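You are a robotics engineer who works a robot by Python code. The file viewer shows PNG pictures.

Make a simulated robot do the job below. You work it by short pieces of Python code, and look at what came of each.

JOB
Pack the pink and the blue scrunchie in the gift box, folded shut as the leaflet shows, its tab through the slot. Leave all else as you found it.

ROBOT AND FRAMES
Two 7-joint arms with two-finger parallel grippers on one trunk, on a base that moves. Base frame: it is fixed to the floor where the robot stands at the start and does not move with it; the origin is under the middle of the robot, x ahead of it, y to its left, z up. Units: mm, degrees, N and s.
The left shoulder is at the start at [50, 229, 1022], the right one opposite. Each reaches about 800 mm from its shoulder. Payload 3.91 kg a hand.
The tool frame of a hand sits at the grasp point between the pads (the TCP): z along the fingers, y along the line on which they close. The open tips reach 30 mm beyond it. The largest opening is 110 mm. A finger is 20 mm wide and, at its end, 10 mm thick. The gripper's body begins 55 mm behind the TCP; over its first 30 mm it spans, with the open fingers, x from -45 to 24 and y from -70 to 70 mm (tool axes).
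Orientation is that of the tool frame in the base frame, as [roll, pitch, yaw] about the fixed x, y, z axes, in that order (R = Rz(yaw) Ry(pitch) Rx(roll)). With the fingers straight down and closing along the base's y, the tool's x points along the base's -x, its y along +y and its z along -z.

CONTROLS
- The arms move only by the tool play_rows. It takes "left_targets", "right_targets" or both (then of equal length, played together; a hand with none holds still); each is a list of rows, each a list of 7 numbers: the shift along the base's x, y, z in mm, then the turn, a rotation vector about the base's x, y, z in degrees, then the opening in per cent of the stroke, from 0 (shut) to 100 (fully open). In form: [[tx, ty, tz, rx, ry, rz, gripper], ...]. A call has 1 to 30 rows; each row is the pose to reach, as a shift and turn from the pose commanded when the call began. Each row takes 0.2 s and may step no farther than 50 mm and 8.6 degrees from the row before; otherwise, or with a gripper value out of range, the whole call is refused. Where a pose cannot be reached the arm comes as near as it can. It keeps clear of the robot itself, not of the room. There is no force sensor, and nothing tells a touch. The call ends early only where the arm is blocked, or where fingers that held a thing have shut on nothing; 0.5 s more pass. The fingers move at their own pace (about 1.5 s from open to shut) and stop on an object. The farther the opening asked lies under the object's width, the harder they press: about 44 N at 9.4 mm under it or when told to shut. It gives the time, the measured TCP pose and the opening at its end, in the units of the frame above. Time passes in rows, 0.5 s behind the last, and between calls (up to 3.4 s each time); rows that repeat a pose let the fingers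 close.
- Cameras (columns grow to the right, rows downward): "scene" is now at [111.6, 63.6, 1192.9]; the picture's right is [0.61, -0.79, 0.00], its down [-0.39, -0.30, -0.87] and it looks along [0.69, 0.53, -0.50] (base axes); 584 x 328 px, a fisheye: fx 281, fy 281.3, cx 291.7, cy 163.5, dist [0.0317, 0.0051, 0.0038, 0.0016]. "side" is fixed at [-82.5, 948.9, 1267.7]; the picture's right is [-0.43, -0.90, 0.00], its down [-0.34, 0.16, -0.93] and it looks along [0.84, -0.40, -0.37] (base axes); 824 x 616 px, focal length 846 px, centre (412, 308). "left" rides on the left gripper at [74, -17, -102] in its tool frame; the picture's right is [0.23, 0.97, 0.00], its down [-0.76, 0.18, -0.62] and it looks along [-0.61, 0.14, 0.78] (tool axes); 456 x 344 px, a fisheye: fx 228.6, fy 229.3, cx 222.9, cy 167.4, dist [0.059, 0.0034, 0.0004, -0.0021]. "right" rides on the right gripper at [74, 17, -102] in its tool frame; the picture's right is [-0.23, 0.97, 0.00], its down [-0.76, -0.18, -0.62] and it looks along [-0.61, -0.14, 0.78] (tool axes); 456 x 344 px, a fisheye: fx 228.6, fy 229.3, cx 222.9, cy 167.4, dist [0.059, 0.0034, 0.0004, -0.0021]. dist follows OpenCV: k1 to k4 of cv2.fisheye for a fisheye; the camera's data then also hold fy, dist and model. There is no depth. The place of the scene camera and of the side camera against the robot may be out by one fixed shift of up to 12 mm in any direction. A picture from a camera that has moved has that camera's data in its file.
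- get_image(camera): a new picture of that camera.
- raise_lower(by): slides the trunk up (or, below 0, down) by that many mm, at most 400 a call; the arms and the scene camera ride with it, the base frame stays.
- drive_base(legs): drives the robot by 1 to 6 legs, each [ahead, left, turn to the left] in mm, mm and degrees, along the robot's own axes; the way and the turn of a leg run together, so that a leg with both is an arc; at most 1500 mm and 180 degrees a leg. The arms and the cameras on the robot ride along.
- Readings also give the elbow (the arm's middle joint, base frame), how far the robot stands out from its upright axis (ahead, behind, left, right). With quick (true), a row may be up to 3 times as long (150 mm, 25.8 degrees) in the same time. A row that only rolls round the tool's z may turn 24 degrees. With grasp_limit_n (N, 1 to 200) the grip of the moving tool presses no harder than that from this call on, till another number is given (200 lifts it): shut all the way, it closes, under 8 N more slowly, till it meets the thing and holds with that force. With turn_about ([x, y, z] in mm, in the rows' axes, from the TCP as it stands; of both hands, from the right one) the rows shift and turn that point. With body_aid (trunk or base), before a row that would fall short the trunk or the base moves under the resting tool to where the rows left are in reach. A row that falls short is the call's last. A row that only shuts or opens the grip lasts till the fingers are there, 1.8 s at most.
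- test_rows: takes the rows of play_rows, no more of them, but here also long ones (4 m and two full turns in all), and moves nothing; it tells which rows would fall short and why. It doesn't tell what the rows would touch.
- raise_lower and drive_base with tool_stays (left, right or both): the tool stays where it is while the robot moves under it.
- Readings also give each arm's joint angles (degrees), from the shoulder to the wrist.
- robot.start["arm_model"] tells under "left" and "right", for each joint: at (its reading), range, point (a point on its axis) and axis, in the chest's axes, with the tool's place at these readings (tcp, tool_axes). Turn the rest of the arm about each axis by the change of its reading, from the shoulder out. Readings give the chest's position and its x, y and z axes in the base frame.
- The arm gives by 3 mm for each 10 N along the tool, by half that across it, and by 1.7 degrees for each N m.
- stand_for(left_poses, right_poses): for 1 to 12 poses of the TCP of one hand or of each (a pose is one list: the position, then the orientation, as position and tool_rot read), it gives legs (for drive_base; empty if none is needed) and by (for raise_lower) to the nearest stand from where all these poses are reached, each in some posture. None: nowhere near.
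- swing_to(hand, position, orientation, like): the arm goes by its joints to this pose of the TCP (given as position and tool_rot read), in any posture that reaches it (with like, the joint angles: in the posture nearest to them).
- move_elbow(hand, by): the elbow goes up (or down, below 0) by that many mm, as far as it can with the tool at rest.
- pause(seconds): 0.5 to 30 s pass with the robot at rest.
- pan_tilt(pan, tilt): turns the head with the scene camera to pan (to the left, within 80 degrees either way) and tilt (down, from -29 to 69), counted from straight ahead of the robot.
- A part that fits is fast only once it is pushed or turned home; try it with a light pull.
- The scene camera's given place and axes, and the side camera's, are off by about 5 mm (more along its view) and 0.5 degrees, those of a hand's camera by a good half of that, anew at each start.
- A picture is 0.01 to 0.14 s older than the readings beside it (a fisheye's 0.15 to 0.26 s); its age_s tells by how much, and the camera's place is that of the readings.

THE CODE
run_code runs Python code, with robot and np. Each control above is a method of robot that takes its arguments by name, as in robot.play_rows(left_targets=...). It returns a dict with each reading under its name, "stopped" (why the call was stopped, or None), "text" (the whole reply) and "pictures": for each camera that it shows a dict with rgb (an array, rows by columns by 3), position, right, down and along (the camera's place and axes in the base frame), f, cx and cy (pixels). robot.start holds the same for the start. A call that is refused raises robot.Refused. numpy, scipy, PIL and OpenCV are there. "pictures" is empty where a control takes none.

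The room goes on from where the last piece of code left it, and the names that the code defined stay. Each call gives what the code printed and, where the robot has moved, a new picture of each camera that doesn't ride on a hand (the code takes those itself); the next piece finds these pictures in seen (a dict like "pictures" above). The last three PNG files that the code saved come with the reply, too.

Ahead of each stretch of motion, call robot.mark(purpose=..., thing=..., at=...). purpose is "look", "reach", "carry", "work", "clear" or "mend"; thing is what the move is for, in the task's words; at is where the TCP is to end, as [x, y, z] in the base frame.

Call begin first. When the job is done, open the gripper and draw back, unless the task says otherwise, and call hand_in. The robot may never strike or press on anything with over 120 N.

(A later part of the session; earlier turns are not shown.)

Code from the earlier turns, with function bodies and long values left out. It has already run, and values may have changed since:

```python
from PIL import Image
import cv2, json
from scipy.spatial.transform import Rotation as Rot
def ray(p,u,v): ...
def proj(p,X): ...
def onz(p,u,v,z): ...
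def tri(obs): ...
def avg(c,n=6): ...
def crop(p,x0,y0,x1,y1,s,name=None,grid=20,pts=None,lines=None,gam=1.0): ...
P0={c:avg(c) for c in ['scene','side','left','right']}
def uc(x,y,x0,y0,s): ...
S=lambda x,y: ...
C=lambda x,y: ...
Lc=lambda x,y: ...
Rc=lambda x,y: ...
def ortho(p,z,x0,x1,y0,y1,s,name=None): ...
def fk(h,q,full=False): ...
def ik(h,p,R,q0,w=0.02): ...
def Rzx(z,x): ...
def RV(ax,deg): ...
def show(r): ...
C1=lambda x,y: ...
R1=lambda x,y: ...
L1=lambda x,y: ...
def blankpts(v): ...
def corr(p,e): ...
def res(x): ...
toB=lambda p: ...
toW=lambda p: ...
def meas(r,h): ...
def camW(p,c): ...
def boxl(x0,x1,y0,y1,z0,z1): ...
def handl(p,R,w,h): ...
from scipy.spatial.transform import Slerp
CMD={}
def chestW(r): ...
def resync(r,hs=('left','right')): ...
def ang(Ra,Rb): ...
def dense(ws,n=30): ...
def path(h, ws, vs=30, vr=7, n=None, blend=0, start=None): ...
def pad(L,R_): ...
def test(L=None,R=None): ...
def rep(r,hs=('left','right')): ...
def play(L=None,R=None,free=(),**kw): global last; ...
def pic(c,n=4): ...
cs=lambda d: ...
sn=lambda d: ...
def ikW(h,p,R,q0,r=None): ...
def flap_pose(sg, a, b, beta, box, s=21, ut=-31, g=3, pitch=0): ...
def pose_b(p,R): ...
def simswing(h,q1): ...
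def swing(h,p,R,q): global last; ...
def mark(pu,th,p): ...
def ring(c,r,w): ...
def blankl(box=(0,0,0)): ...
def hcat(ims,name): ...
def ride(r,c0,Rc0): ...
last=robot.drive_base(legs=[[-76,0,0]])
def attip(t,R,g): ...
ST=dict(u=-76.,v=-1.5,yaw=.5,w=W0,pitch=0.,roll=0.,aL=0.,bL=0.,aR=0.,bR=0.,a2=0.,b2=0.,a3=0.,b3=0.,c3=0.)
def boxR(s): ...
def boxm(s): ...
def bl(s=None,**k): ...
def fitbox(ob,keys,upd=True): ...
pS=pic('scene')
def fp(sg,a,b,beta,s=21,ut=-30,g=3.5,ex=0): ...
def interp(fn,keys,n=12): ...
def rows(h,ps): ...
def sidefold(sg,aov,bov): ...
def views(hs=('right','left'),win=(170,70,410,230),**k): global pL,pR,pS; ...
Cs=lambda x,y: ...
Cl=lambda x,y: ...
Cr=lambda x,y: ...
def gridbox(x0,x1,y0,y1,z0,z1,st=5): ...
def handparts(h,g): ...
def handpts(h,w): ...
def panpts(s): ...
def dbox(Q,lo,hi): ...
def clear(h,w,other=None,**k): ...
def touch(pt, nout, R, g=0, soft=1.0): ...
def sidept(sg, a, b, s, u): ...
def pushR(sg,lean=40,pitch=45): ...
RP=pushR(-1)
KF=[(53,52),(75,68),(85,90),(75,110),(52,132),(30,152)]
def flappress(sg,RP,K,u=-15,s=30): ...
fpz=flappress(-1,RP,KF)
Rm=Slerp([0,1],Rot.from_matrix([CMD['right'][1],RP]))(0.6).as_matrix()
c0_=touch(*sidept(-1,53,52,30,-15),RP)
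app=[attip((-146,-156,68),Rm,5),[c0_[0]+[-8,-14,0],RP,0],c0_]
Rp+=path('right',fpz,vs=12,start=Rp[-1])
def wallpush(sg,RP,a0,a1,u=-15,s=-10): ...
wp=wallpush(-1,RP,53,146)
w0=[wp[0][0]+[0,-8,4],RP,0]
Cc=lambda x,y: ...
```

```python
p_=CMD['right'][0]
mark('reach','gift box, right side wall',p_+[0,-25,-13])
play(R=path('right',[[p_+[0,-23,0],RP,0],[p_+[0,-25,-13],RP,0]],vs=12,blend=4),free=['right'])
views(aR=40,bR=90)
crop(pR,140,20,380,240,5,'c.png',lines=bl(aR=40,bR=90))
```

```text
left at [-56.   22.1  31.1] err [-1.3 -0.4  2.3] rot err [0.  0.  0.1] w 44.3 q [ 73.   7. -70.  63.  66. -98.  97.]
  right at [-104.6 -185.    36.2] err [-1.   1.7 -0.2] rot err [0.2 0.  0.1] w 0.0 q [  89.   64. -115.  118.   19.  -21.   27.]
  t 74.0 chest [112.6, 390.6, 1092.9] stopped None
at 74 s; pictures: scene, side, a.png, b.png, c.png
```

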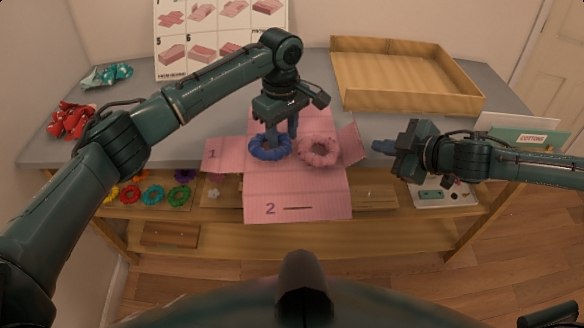

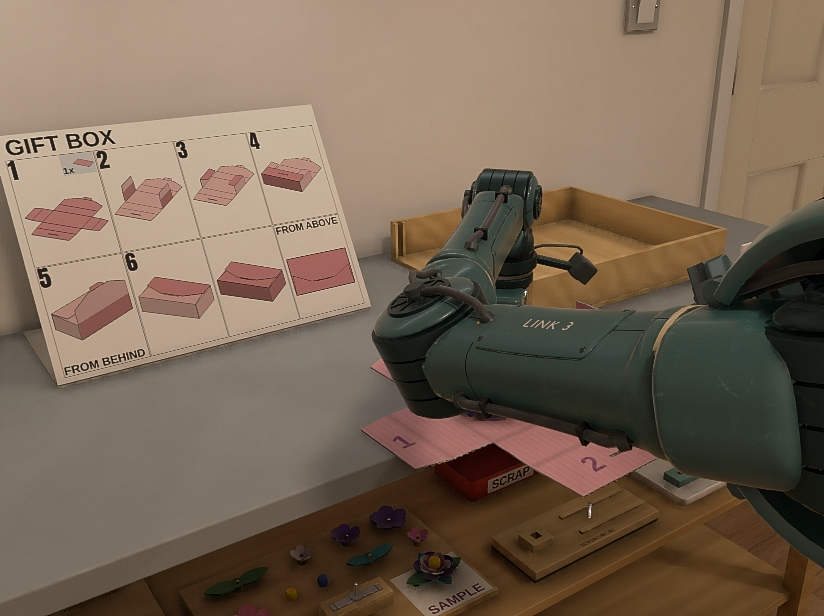

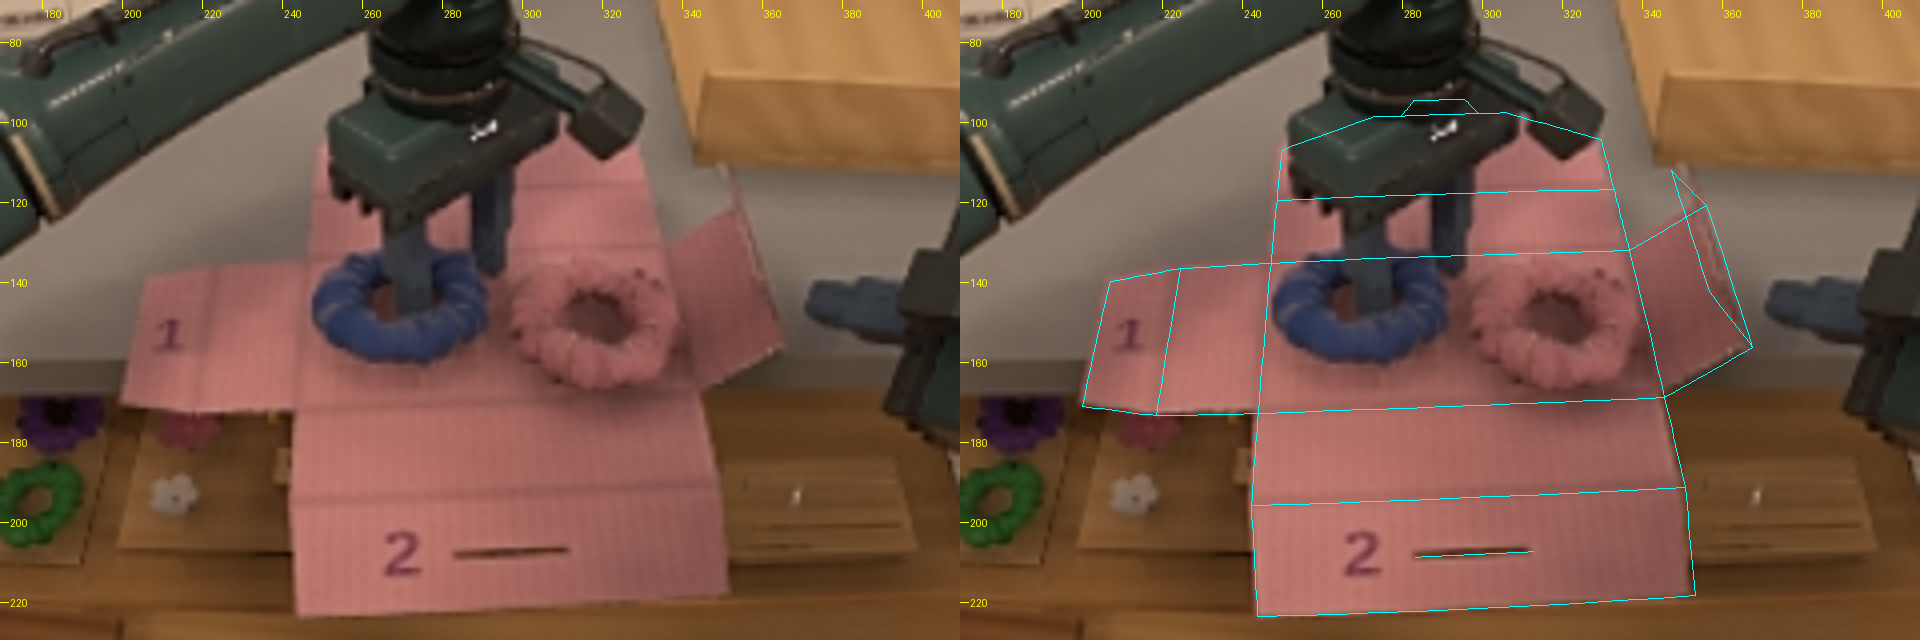

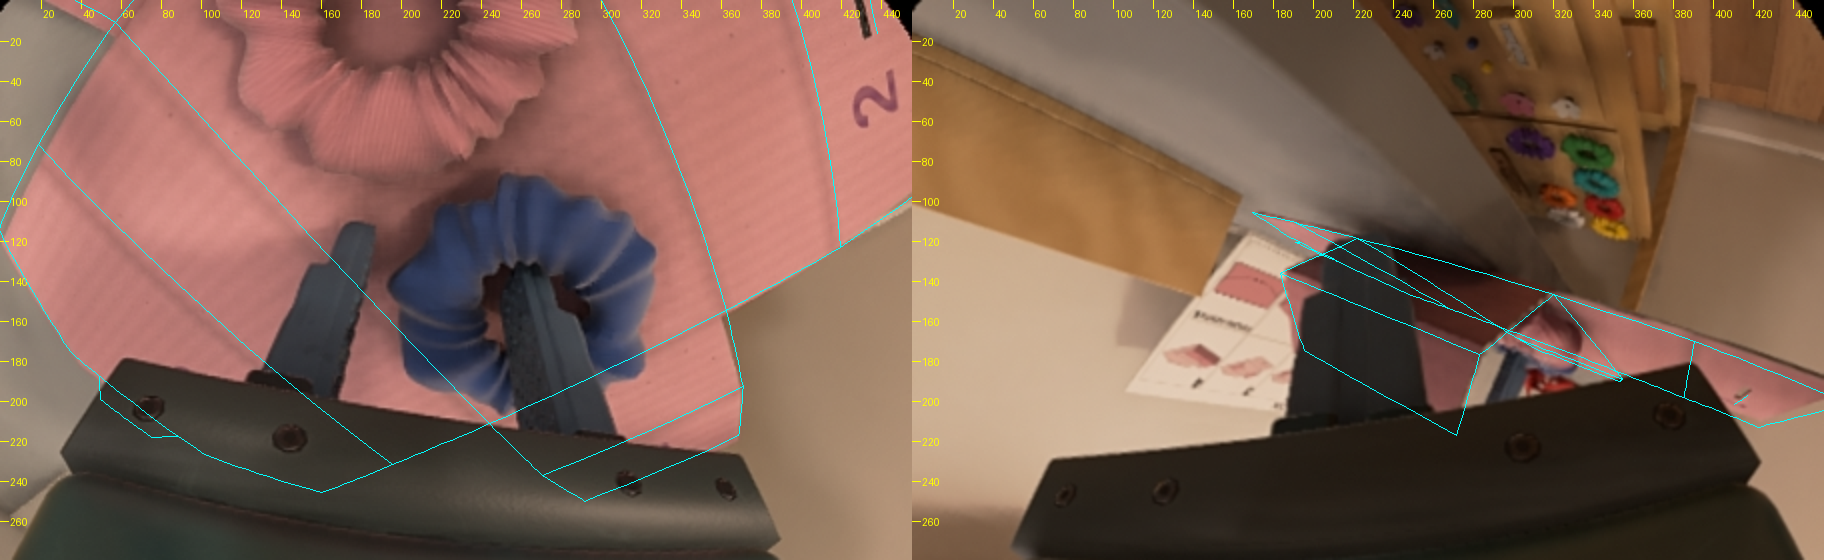

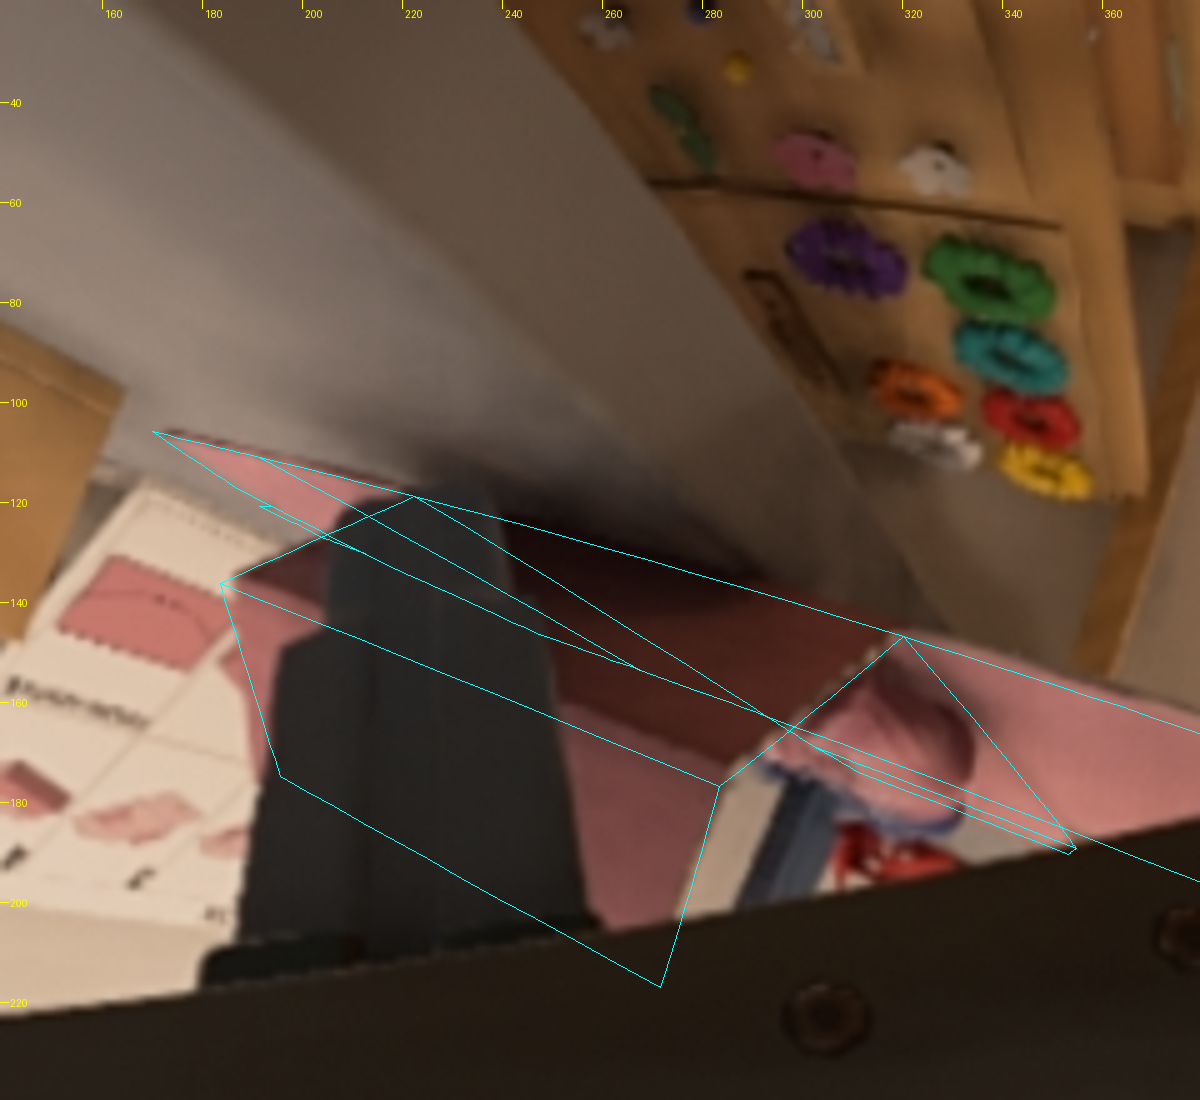

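```python
ST.update(aR=39,bR=77)
fitbox([(pS,'f2L',Cs(298,617)),(pS,'f2R',Cs(729,594)),(pS,'slotL',Cs(453,555)),(pS,'slotR',Cs(568,549)),(pS,'L1F',Cs(121,404)),(pS,'L1B',Cs(147,279)),(pS,'baseFL',Cs(295,411)),(pS,'baseBR',Cs(663,245)),(pS,'baseFR',Cs(698,393)),(pS,'R1B',Cs(722,167)),(pS,'RwB',Cs(738,208)),(pS,'RwF',Cs(785,345)),(pR,'RwB',Cc(232,575)),(pR,'RwF',Cc(733,765)),(pR,'baseFR',Cc(900,630))],['u','v','yaw','aR','bR'])
wp=wallpush(-1,RP,40,150)
Rp=path('right',wp,vs=14,blend=5)
Lp=[[CMD['left'][0]+[0,0,-2],CMD['left'][1],44]]
mark('work','gift box, right side wall',Rp[-1][0])
play(Lp,Rp)
views(aR=150,bR=45)
```

```text
{'u': -77.5, 'v': 0.8, 'yaw': 3.4, 'aR': 36.7, 'bR': 81.6} res [-1.5, -0.4, 0.1, -0.0, -0.8, 0.2, -0.2, 0.3, -0.9, 0.5, -0.5, 0.6, -0.6, 0.5, 0.2, 1.1, 0.2, 0.8, -0.1, -0.3, 1.2, -0.2, 1.1, 1.0, -1.1, -0.4, -2.1, 0.6, 0.5, 2.0]
  left at [-54.3  23.4  30.4] err [0.4 0.9 3.6] rot err [ 0.1 -0.1  0.1] w 44.3 q [ 73.   7. -70.  63.  66. -98.  96.]
  right at [-101.1  -77.7   50.3] err [ 1.4 -0.1  0.8] rot err [-0.2 -0.1 -0.2] w 0.0 q [  86.   46. -108.  118.   18.  -38.   35.]
  t 76.5 chest [112.3, 390.5, 1093.0] stopped None
at 77 s; pictures: scene, side, a.png, b.png
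```

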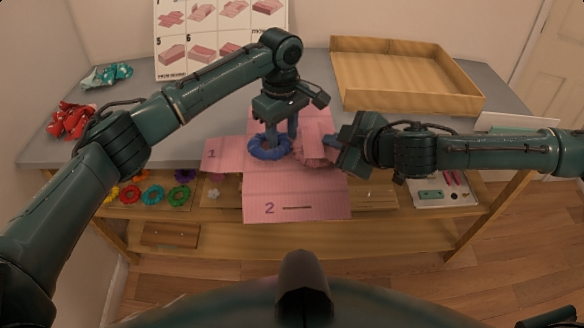

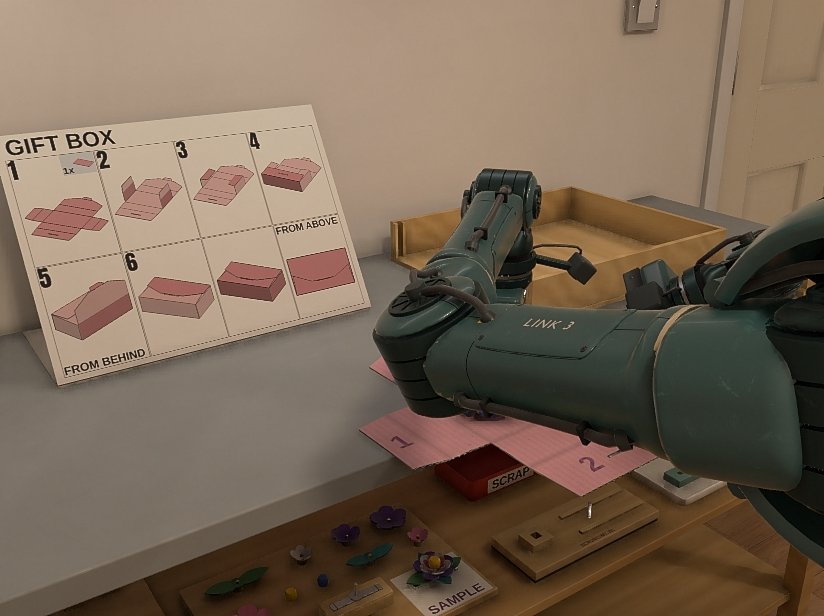

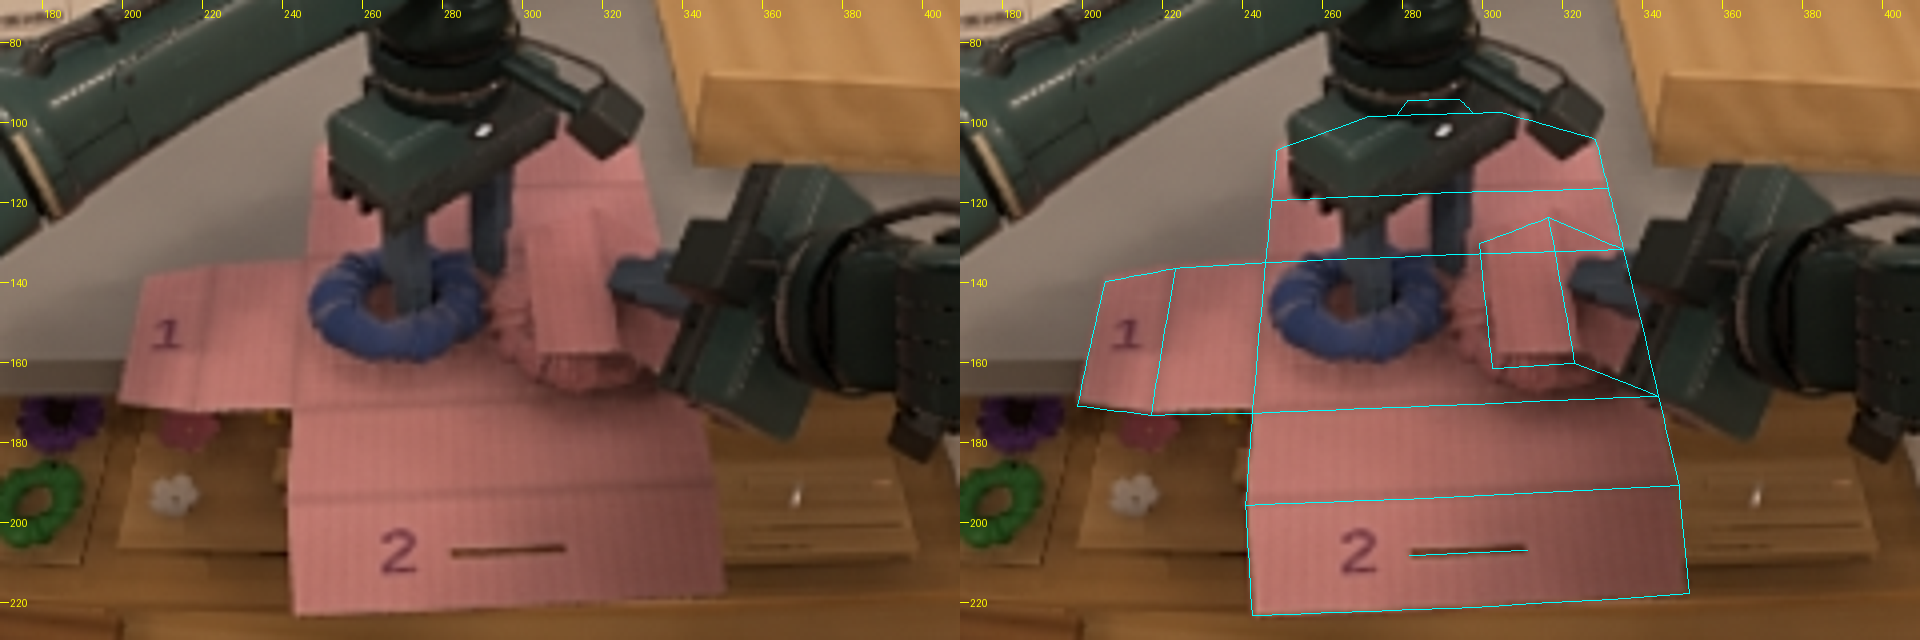

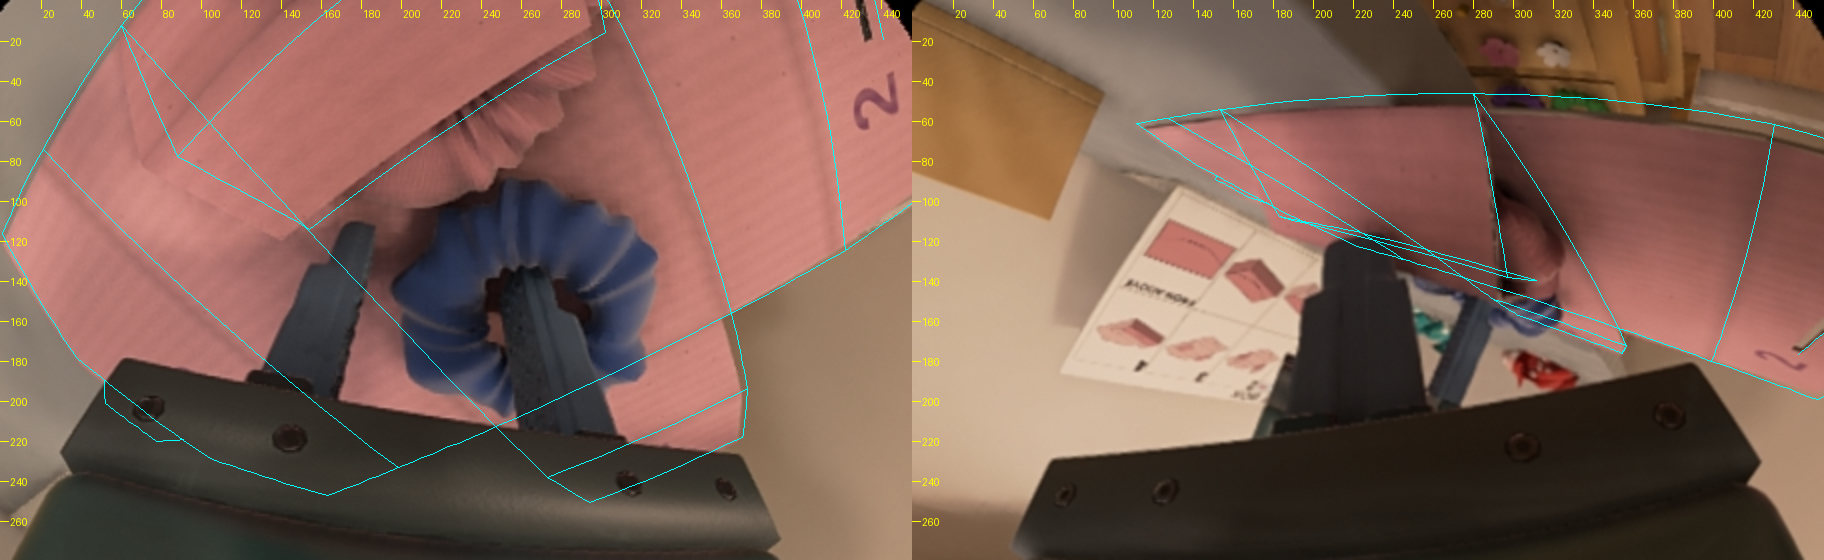

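```python
wb=wallpush(-1,RP,145,70,s=-6)
e_=[wb[-1][0]+[-5,-14,28],RP,0]
mark('clear','gift box, right side wall',e_[0])
play(R=path('right',wb+[e_],vs=18,blend=6),free=['right'])
views(aR=76,bR=60)
crop(pR,120,0,380,220,5,'c.png',lines=bl(aR=76,bR=60))
```

```text
left at [-54.3  23.2  30.3] err [0.4 0.7 3.5] rot err [ 0.1 -0.1  0.1] w 44.3 q [ 73.   7. -70.  63.  66. -98.  96.]
  right at [-103.3 -156.9   85.8] err [ 0.4  0.7 -1. ] rot err [ 0.  -0.1  0.1] w 0.0 q [  98.   61. -116.  122.   30.  -27.   24.]
  t 78.4 chest [111.3, 389.8, 1093.7] stopped None
at 78 s; pictures: scene, side, a.png, b.png, c.png
```

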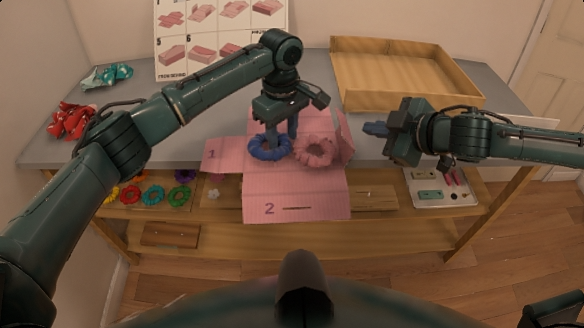

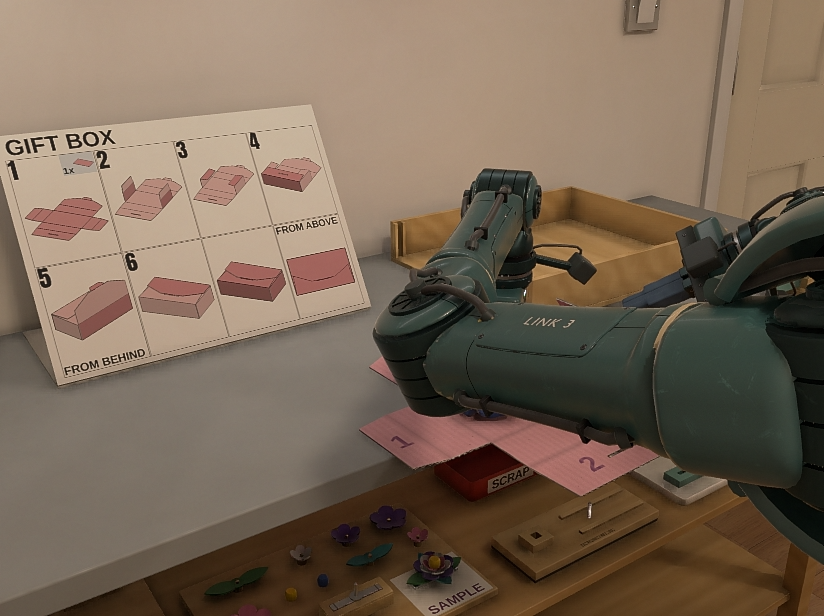

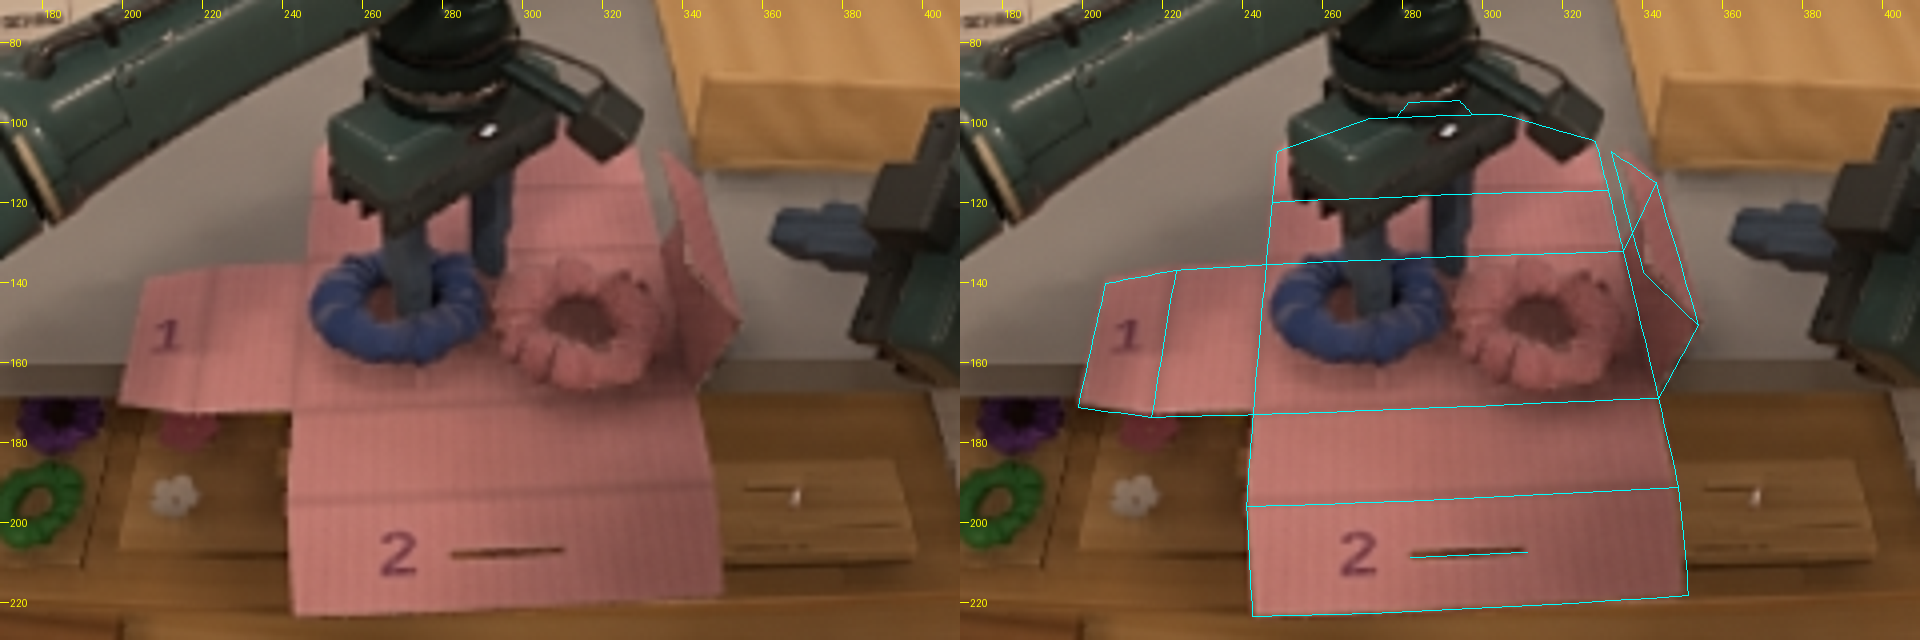

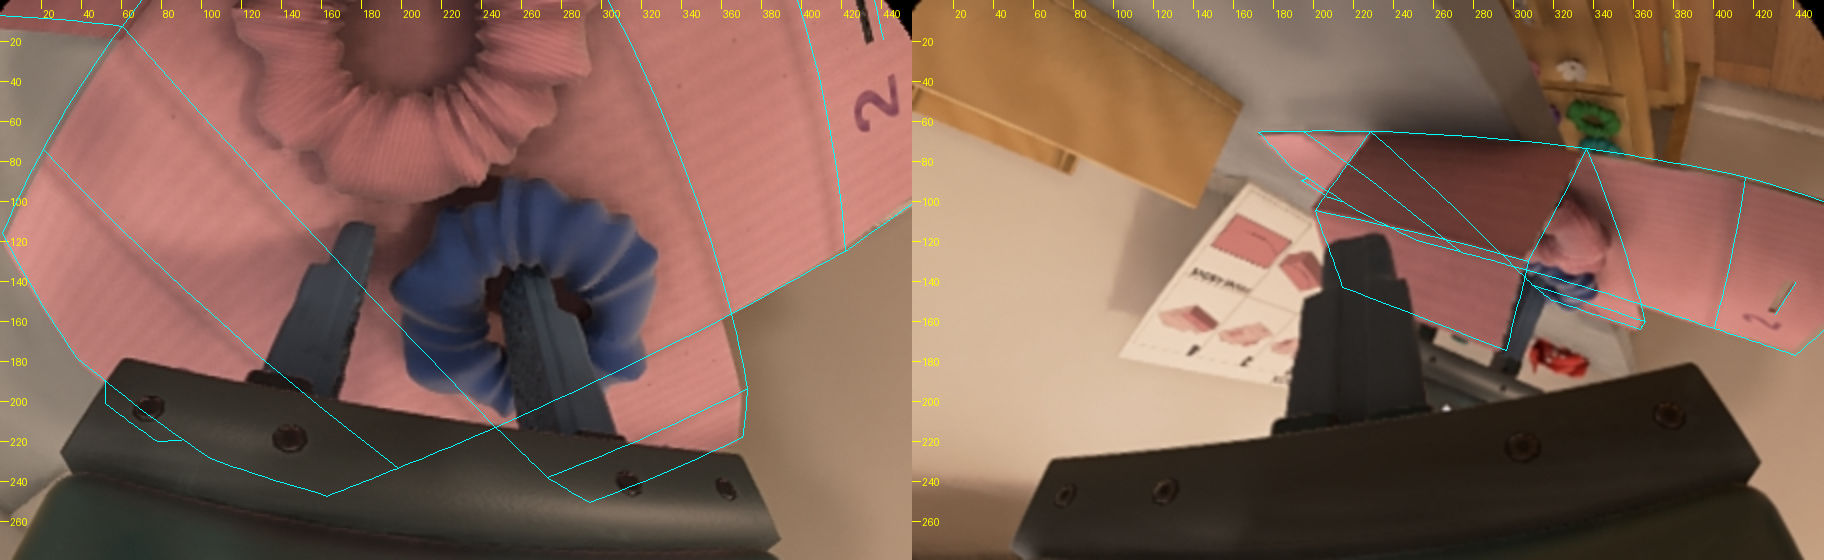

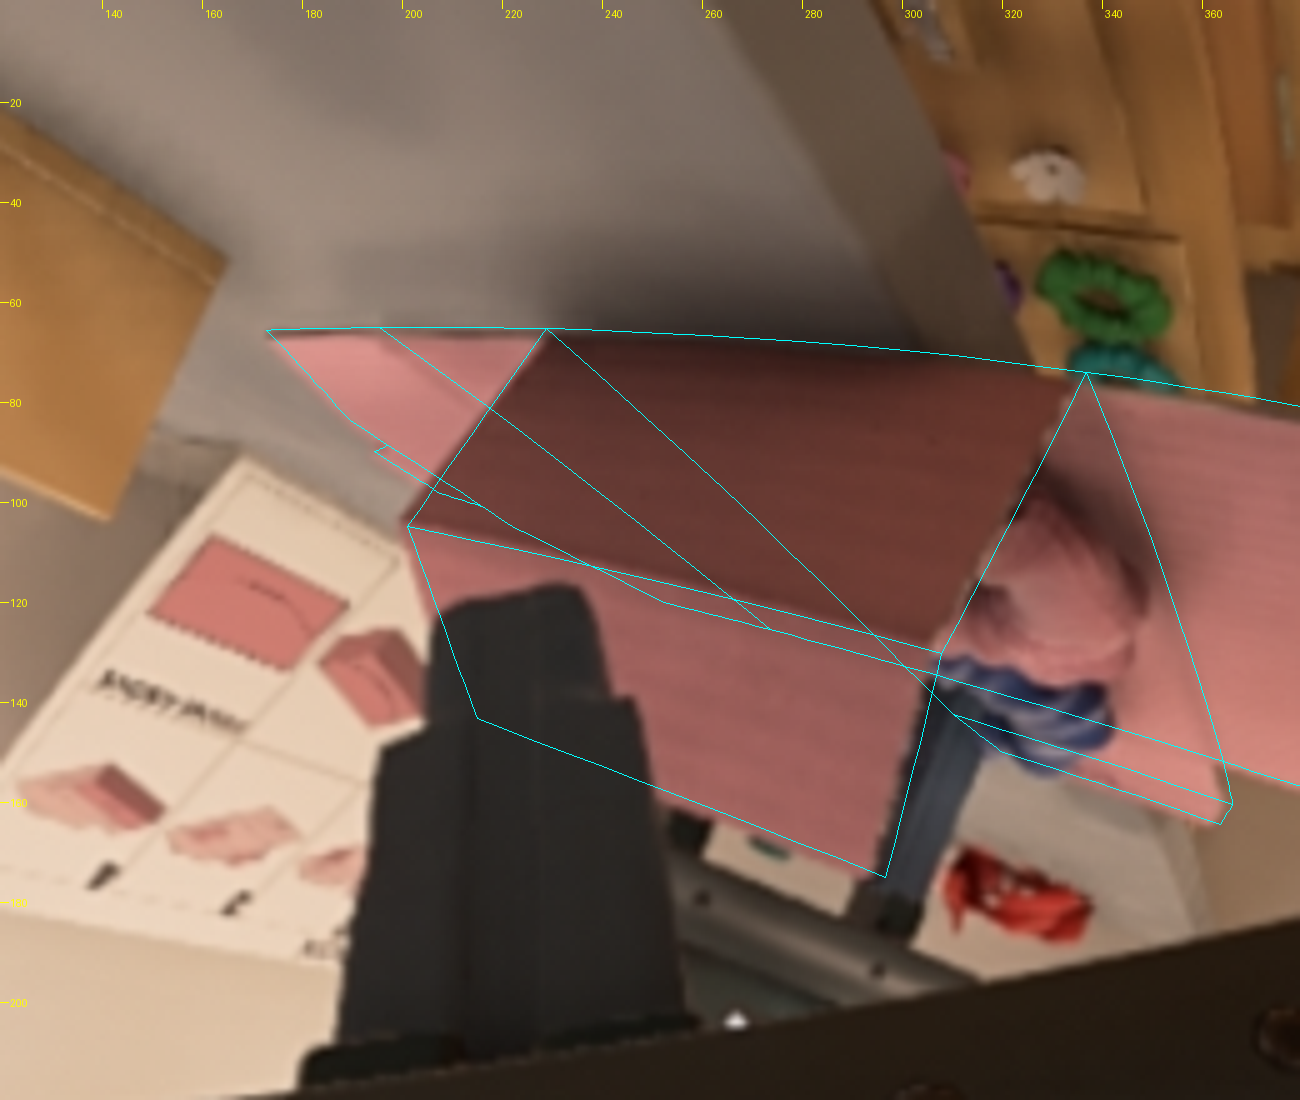

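```python
ST.update(aR=75,bR=57)
# rectify the leaflet from the first side picture
src=np.float32([[5.5,160.5],[311.5,125],[363.5,302.5],[64,377]]);dst=np.float32([[0,0],[1900,0],[1900,1250],[0,1250]])
Hm=cv2.getPerspectiveTransform(src,dst);Lf=cv2.warpPerspective(P0['side']['rgb'],Hm,(1900,1250),flags=cv2.INTER_CUBIC)
Image.fromarray(Lf).save('a.png')
hcat([crop(P0['side'],45,270,140,345,10,grid=0),crop(P0['side'],340,295,435,345,10,grid=0)],'b.png')
pL=pic('left',8);Bx=boxm(ST)
a=ortho(pL,1.5,-250,-190,-40,60,10);a.save('c.png');print(Bx['slotL'],Bx['slotR'])
```

```text
[-221.1   18.6    0.5] [-218.   -33.8    0.5]
at 78 s; pictures: a.png, b.png, c.png
```

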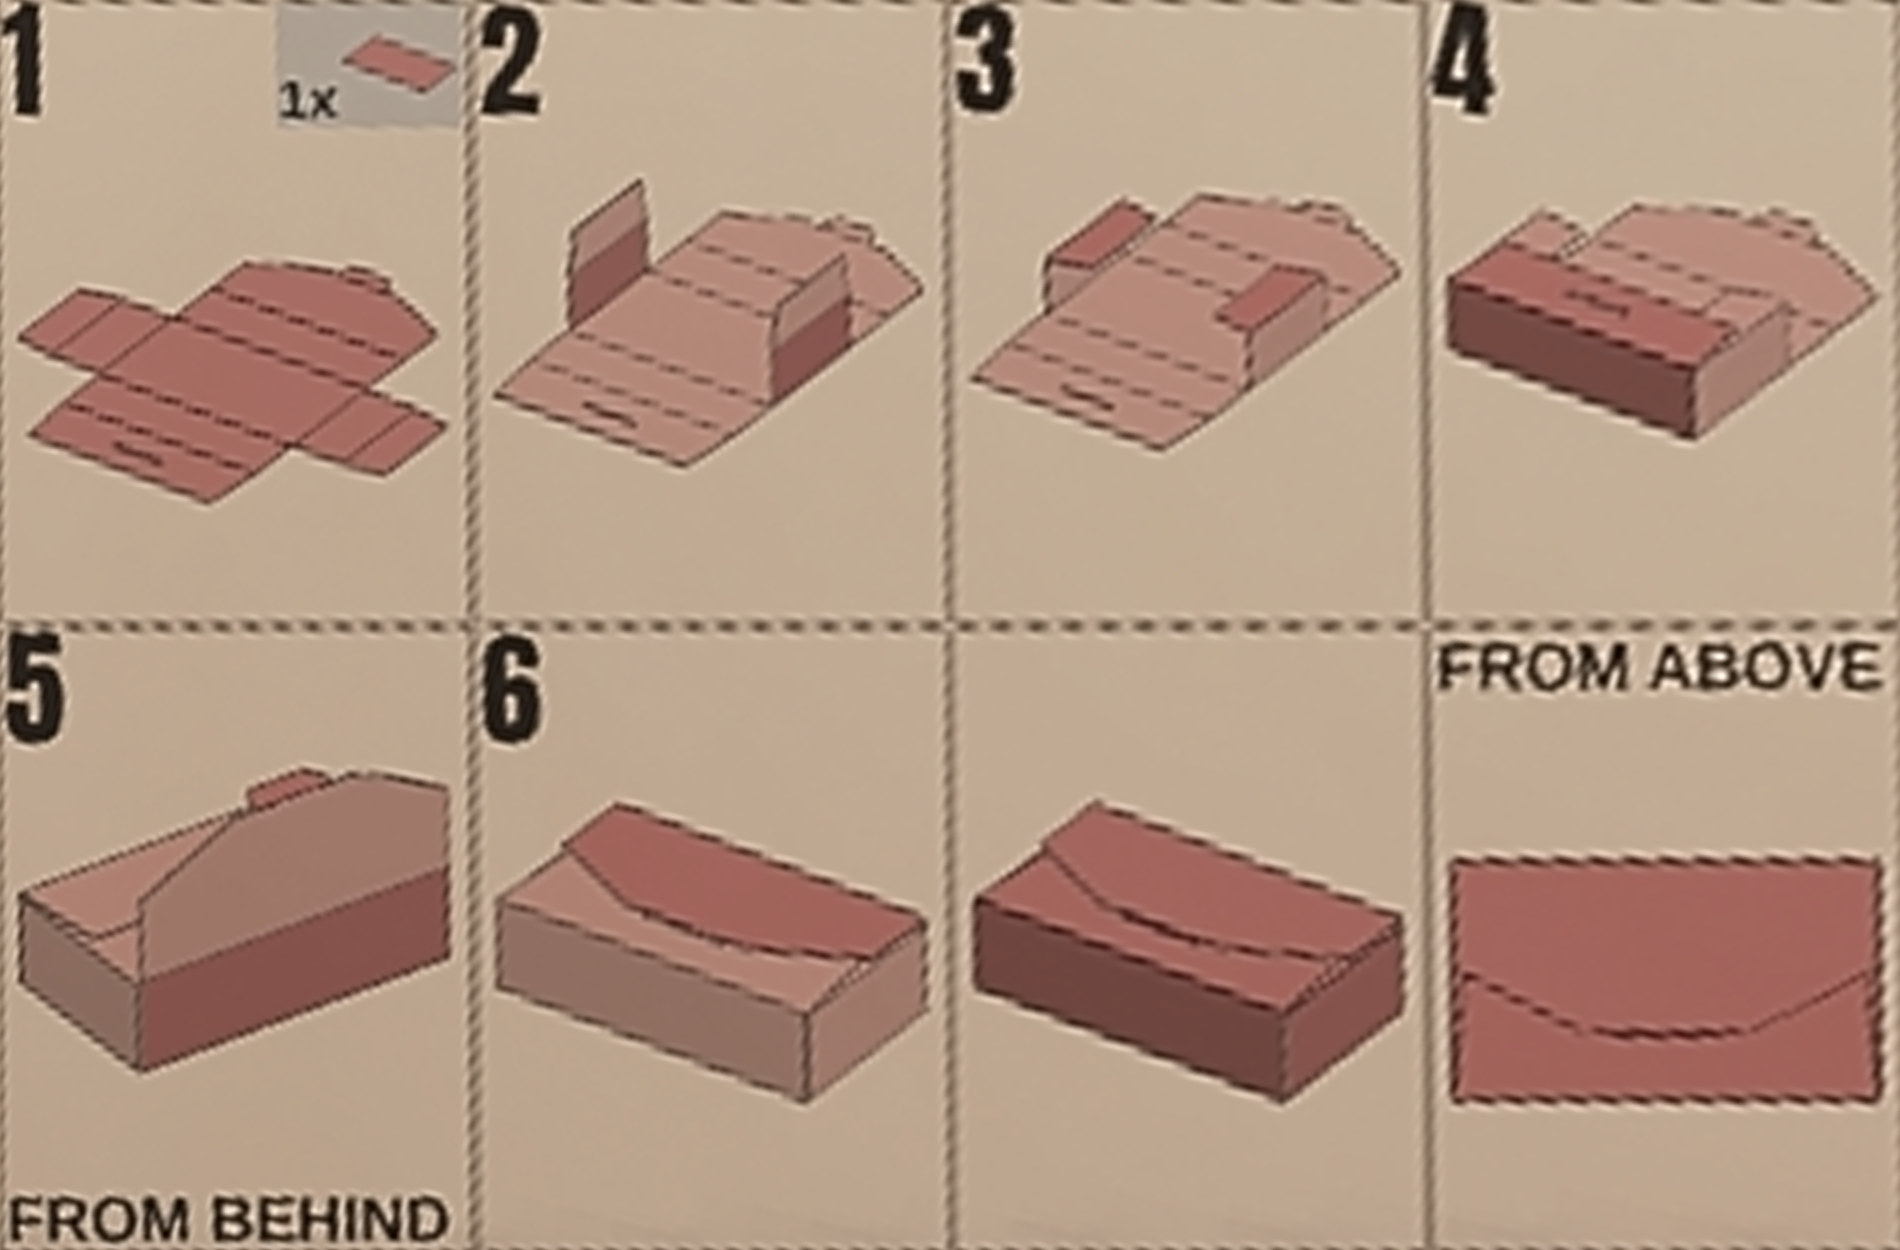

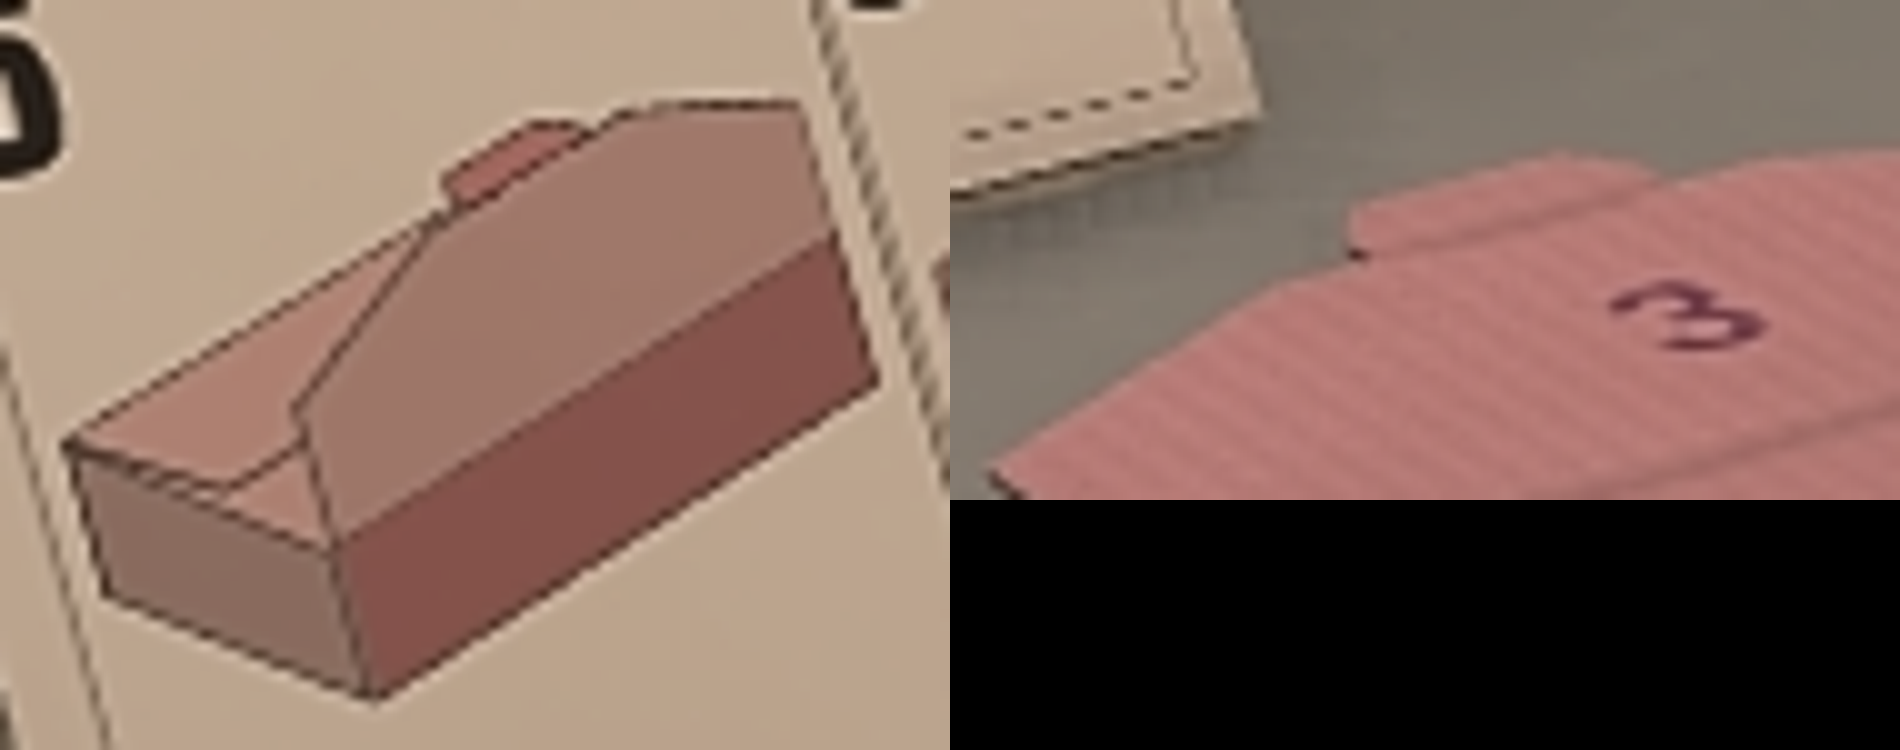

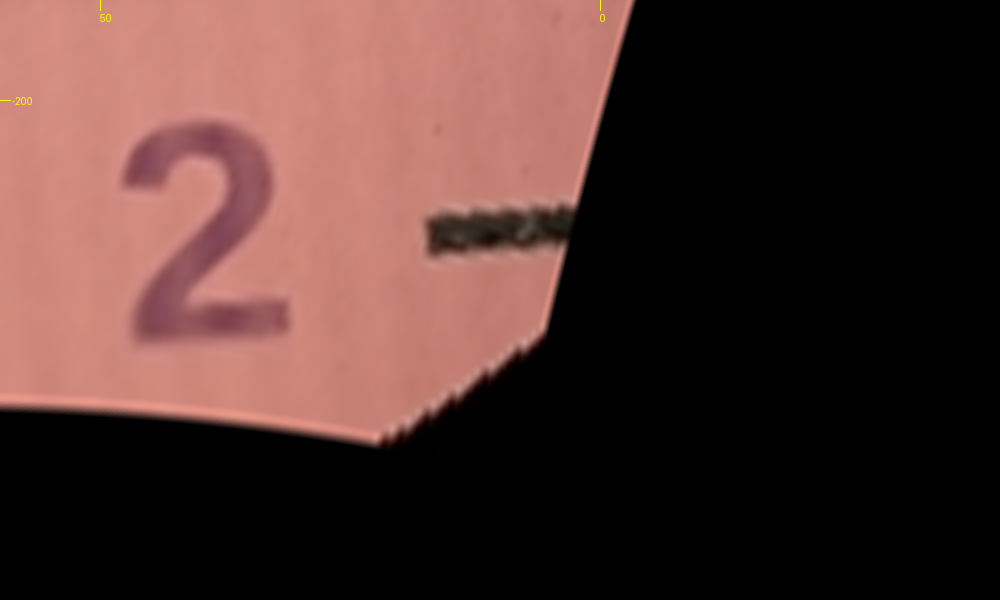

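```python
pS=pic('scene')
def inbox(p): return boxR(ST).T@(np.array(p)-[ST['u'],ST['v'],0])
def frombox(p): return boxR(ST)@np.array(p,float)+[ST['u'],ST['v'],0]
pk=onz(pS,*Cs(579,318),12);print('pink',inbox(pk),'blue',inbox(onz(pS,*Cs(399,303),12)))
def pen(h,w,**k):
    # depth by which the hand dips under the flat front flap
    Q=np.vstack(list(handpts(h,w).values()));Q=(Q-[ST['u'],ST['v'],0])@boxR(ST);m=(Q[:,0]>-171)&(Q[:,0]<-55)&(abs(Q[:,1])<101)
    return round(float(Q[m,2].min()),0) if m.any() else None
RH=boxR(ST)@Rzx([0,0,-1],[1,-1,0])
hold=[frombox((19,-20,28)),RH,46]
KL=[(0,0,25,24,-32,4,0),(20,0,25,24,-30,4,6),(110,0,28,26,-28,4,6),(146,5,34,26,-28,4,6),(120,35,28,28,-28,4,6),(90,70,10,30,-30,4,6),(75,105,-10,34,-31,4,6),(68,138,-10,36,-32,4,7)]
q=[-10,35,-18,113,10,2,-128]
for k in KL:
    w_=fp(1,*k);q,e,el=ikW('left',w_[0],w_[1],q);print(k[:3],pen('left',w_),clear('left',w_,other=hold,aL=k[0],bL=k[1]),q.round(),round(e,1))
print(clear('right',hold,other=fp(1,*KL[0]),bR=77),*ikW('right',hold[0],RH,last['right_joint angles']))
RV2=boxR(ST)@Rzx([.3,.25,-1],[.3,-1,0])
KF2=[(75,57),(95,72),(102,92),(94,118),(80,143),(72,162)]
for a,b in KF2:
    w_=touch(*sidept(-1,a,b,28,-5),RV2);print(a,b,w_[0],clear('right',w_,other=fp(1,*KL[0]),aR=a,bR=b))
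```

```text
pink [ -6.7 -45.1  12. ] blue [ 9.5 48.1 12. ]
(0, 0, 25) None fing-fL 2; body-fL 65; wrist-l2 106; cam-l2 53; table 17; tray 348; leaflet 359; hands 167 [ -10.   39.  -24.  116.  -68.  -12. -172.] 0.0
(20, 0, 25) None fing-fL 1; body-fL 64; wrist-l2 106; cam-l2 52; table 25; tray 339; leaflet 357; hands 150 [  83.   58. -130.  126.  -42.  -59. -172.] 0.1
(110, 0, 28) 64.0 fing-fL 1; body-fL 62; wrist-l2 98; cam-l2 44; table 63; tray 251; leaflet 347; hands 45 [ 122.   -7. -140.  119. -129.   82.  -56.] 0.0
(146, 5, 34) -3.0 fing-fL 1; body-l2 1; wrist-l2 36; cam-l2 10; table 32; tray 223; leaflet 344; hands 40 [ 105.  -23. -140.   92. -116.  102.  -97.] 0.0
(120, 35, 28) 6.0 fing-fL 1; body-l2 5; wrist-l2 42; cam-l2 19; table 46; tray 234; leaflet 346; hands 38 [ 108.  -22. -142.   99. -121.  102.  -96.] 0.0
(90, 70, 10) 1.0 fing-fL 1; body-l2 2; wrist-l2 32; cam-l2 24; table 51; tray 255; leaflet 352; hands 53 [ 105.  -12. -147.  114. -147.  109.  -96.] 0.0
(75, 105, -10) -11.0 fing-fL 1; body-l2 0; wrist-l2 18; cam-l2 73; table 41; tray 265; leaflet 355; hands 64 [ 105.   -3. -147.  121. -164.  106. -123.] 35.1
(68, 138, -10) -3.0 fing-fL 1; body-l2 1; wrist-l2 12; cam-l2 91; table 25; tray 268; leaflet 356; hands 81 [ 103.   -1. -147.  121. -164.  103. -151.] 31.5
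fing-base 0; body-fR 13; wrist-fR 68; cam-fR 54; table -2; tray 93; leaflet 242; hands 167 [ 86.8   7.5 -95.6  62.4  90.  -83.2 -83. ] 0.04759549692931724 [-243.1 -251.7  253.2]
75 57 [ -79.1 -111.5   99.7] fing-fR 1; body-fR 68; wrist-fR 119; cam-fR 151; table 67; tray 125; leaflet 305; hands 272
95 72 [-75.7 -79.1  90. ] fing-fR 1; body-wR 72; wrist-fR 126; cam-wR 134; table 57; tray 130; leaflet 290; hands 240
102 92 [-82.  -58.4  77.8] fing-fR 2; body-fR 59; wrist-fR 113; cam-wR 115; table 45; tray 139; leaflet 289; hands 216
94 118 [-81.4 -68.7  70.7] fing-fR 2; body-fR 52; wrist-fR 106; cam-wR 111; table 38; tray 131; leaflet 292; hands 225
80 143 [-80.5 -84.4  65.7] fing-fR 2; body-wR 49; wrist-wR 102; cam-fR 111; table 33; tray 123; leaflet 296; hands 240
72 162 [-79.8 -95.3  60.3] fing-fR 2; body-fR 47; wrist-fR 99; cam-fR 111; table 28; tray 118; leaflet 300; hands 250
at 78 s; pictures: none, as the robot has not moved
```

```python
RP=pushR(-1,34,45)
KF2=[(75,57),(93,72),(99,92),(92,118),(80,143),(70,162)]
for a,b in KF2:
    w_=touch(*sidept(-1,a,b,28,-15),RP);print(a,b,w_[0],clear('right',w_,aR=a,bR=b))
Rp=path('right',[touch(*sidept(-1,75,50,28,-15),RP)]+flappress(-1,RP,KF2,s=28),vs=13,blend=3)
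mark('work','gift box, right side flap',Rp[-1][0])
play(R=Rp)
views(aR=70,bR=162)
crop(pR,120,0,380,220,5,'c.png',lines=bl(aR=70,bR=162))
```

```text
75 57 [ -99.9 -120.7   90.1] fing-fR 1; body-fR 61; wrist-fR 112; cam-fR 117; table 61; tray 137; leaflet 335; hands 55
93 72 [-102.3  -80.4   88.9] fing-fR 1; body-wR 53; wrist-wR 103; cam-wR 98; table 60; tray 147; leaflet 326; hands 23
99 92 [-102.7  -74.2   75.8] fing-fR 1; body-wR 44; wrist-wR 95; cam-l2 88; table 47; tray 149; leaflet 325; hands 19
92 118 [-102.1  -83.4   67.6] fing-fR 1; body-wR 40; wrist-wR 91; cam-w2 89; table 39; tray 146; leaflet 327; hands 24
80 143 [-101.9  -97.5   61.3] fing-fR 1; body-wR 38; wrist-wR 90; cam-w2 97; table 32; tray 142; leaflet 330; hands 36
70 162 [-104.5 -107.6   53.3] fing-fR 1; body-wR 38; wrist-wR 90; cam-wR 102; table 24; tray 143; leaflet 335; hands 47
  left at [-54.3  23.   30.3] err [0.3 0.5 3.5] rot err [ 0.1 -0.1  0.1] w 44.3 q [ 73.   6. -70.  63.  66. -98.  96.]
  right at [-104.6 -108.7   54.2] err [-0.1 -1.1  0.8] rot err [-0.2 -0.3  0.2] w 0.0 q [  92.   49. -114.  120.   22.  -39.   31.]
  t 81.2 chest [111.9, 389.5, 1092.1] stopped None
at 81 s; pictures: scene, side, a.png, b.png, c.png
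```

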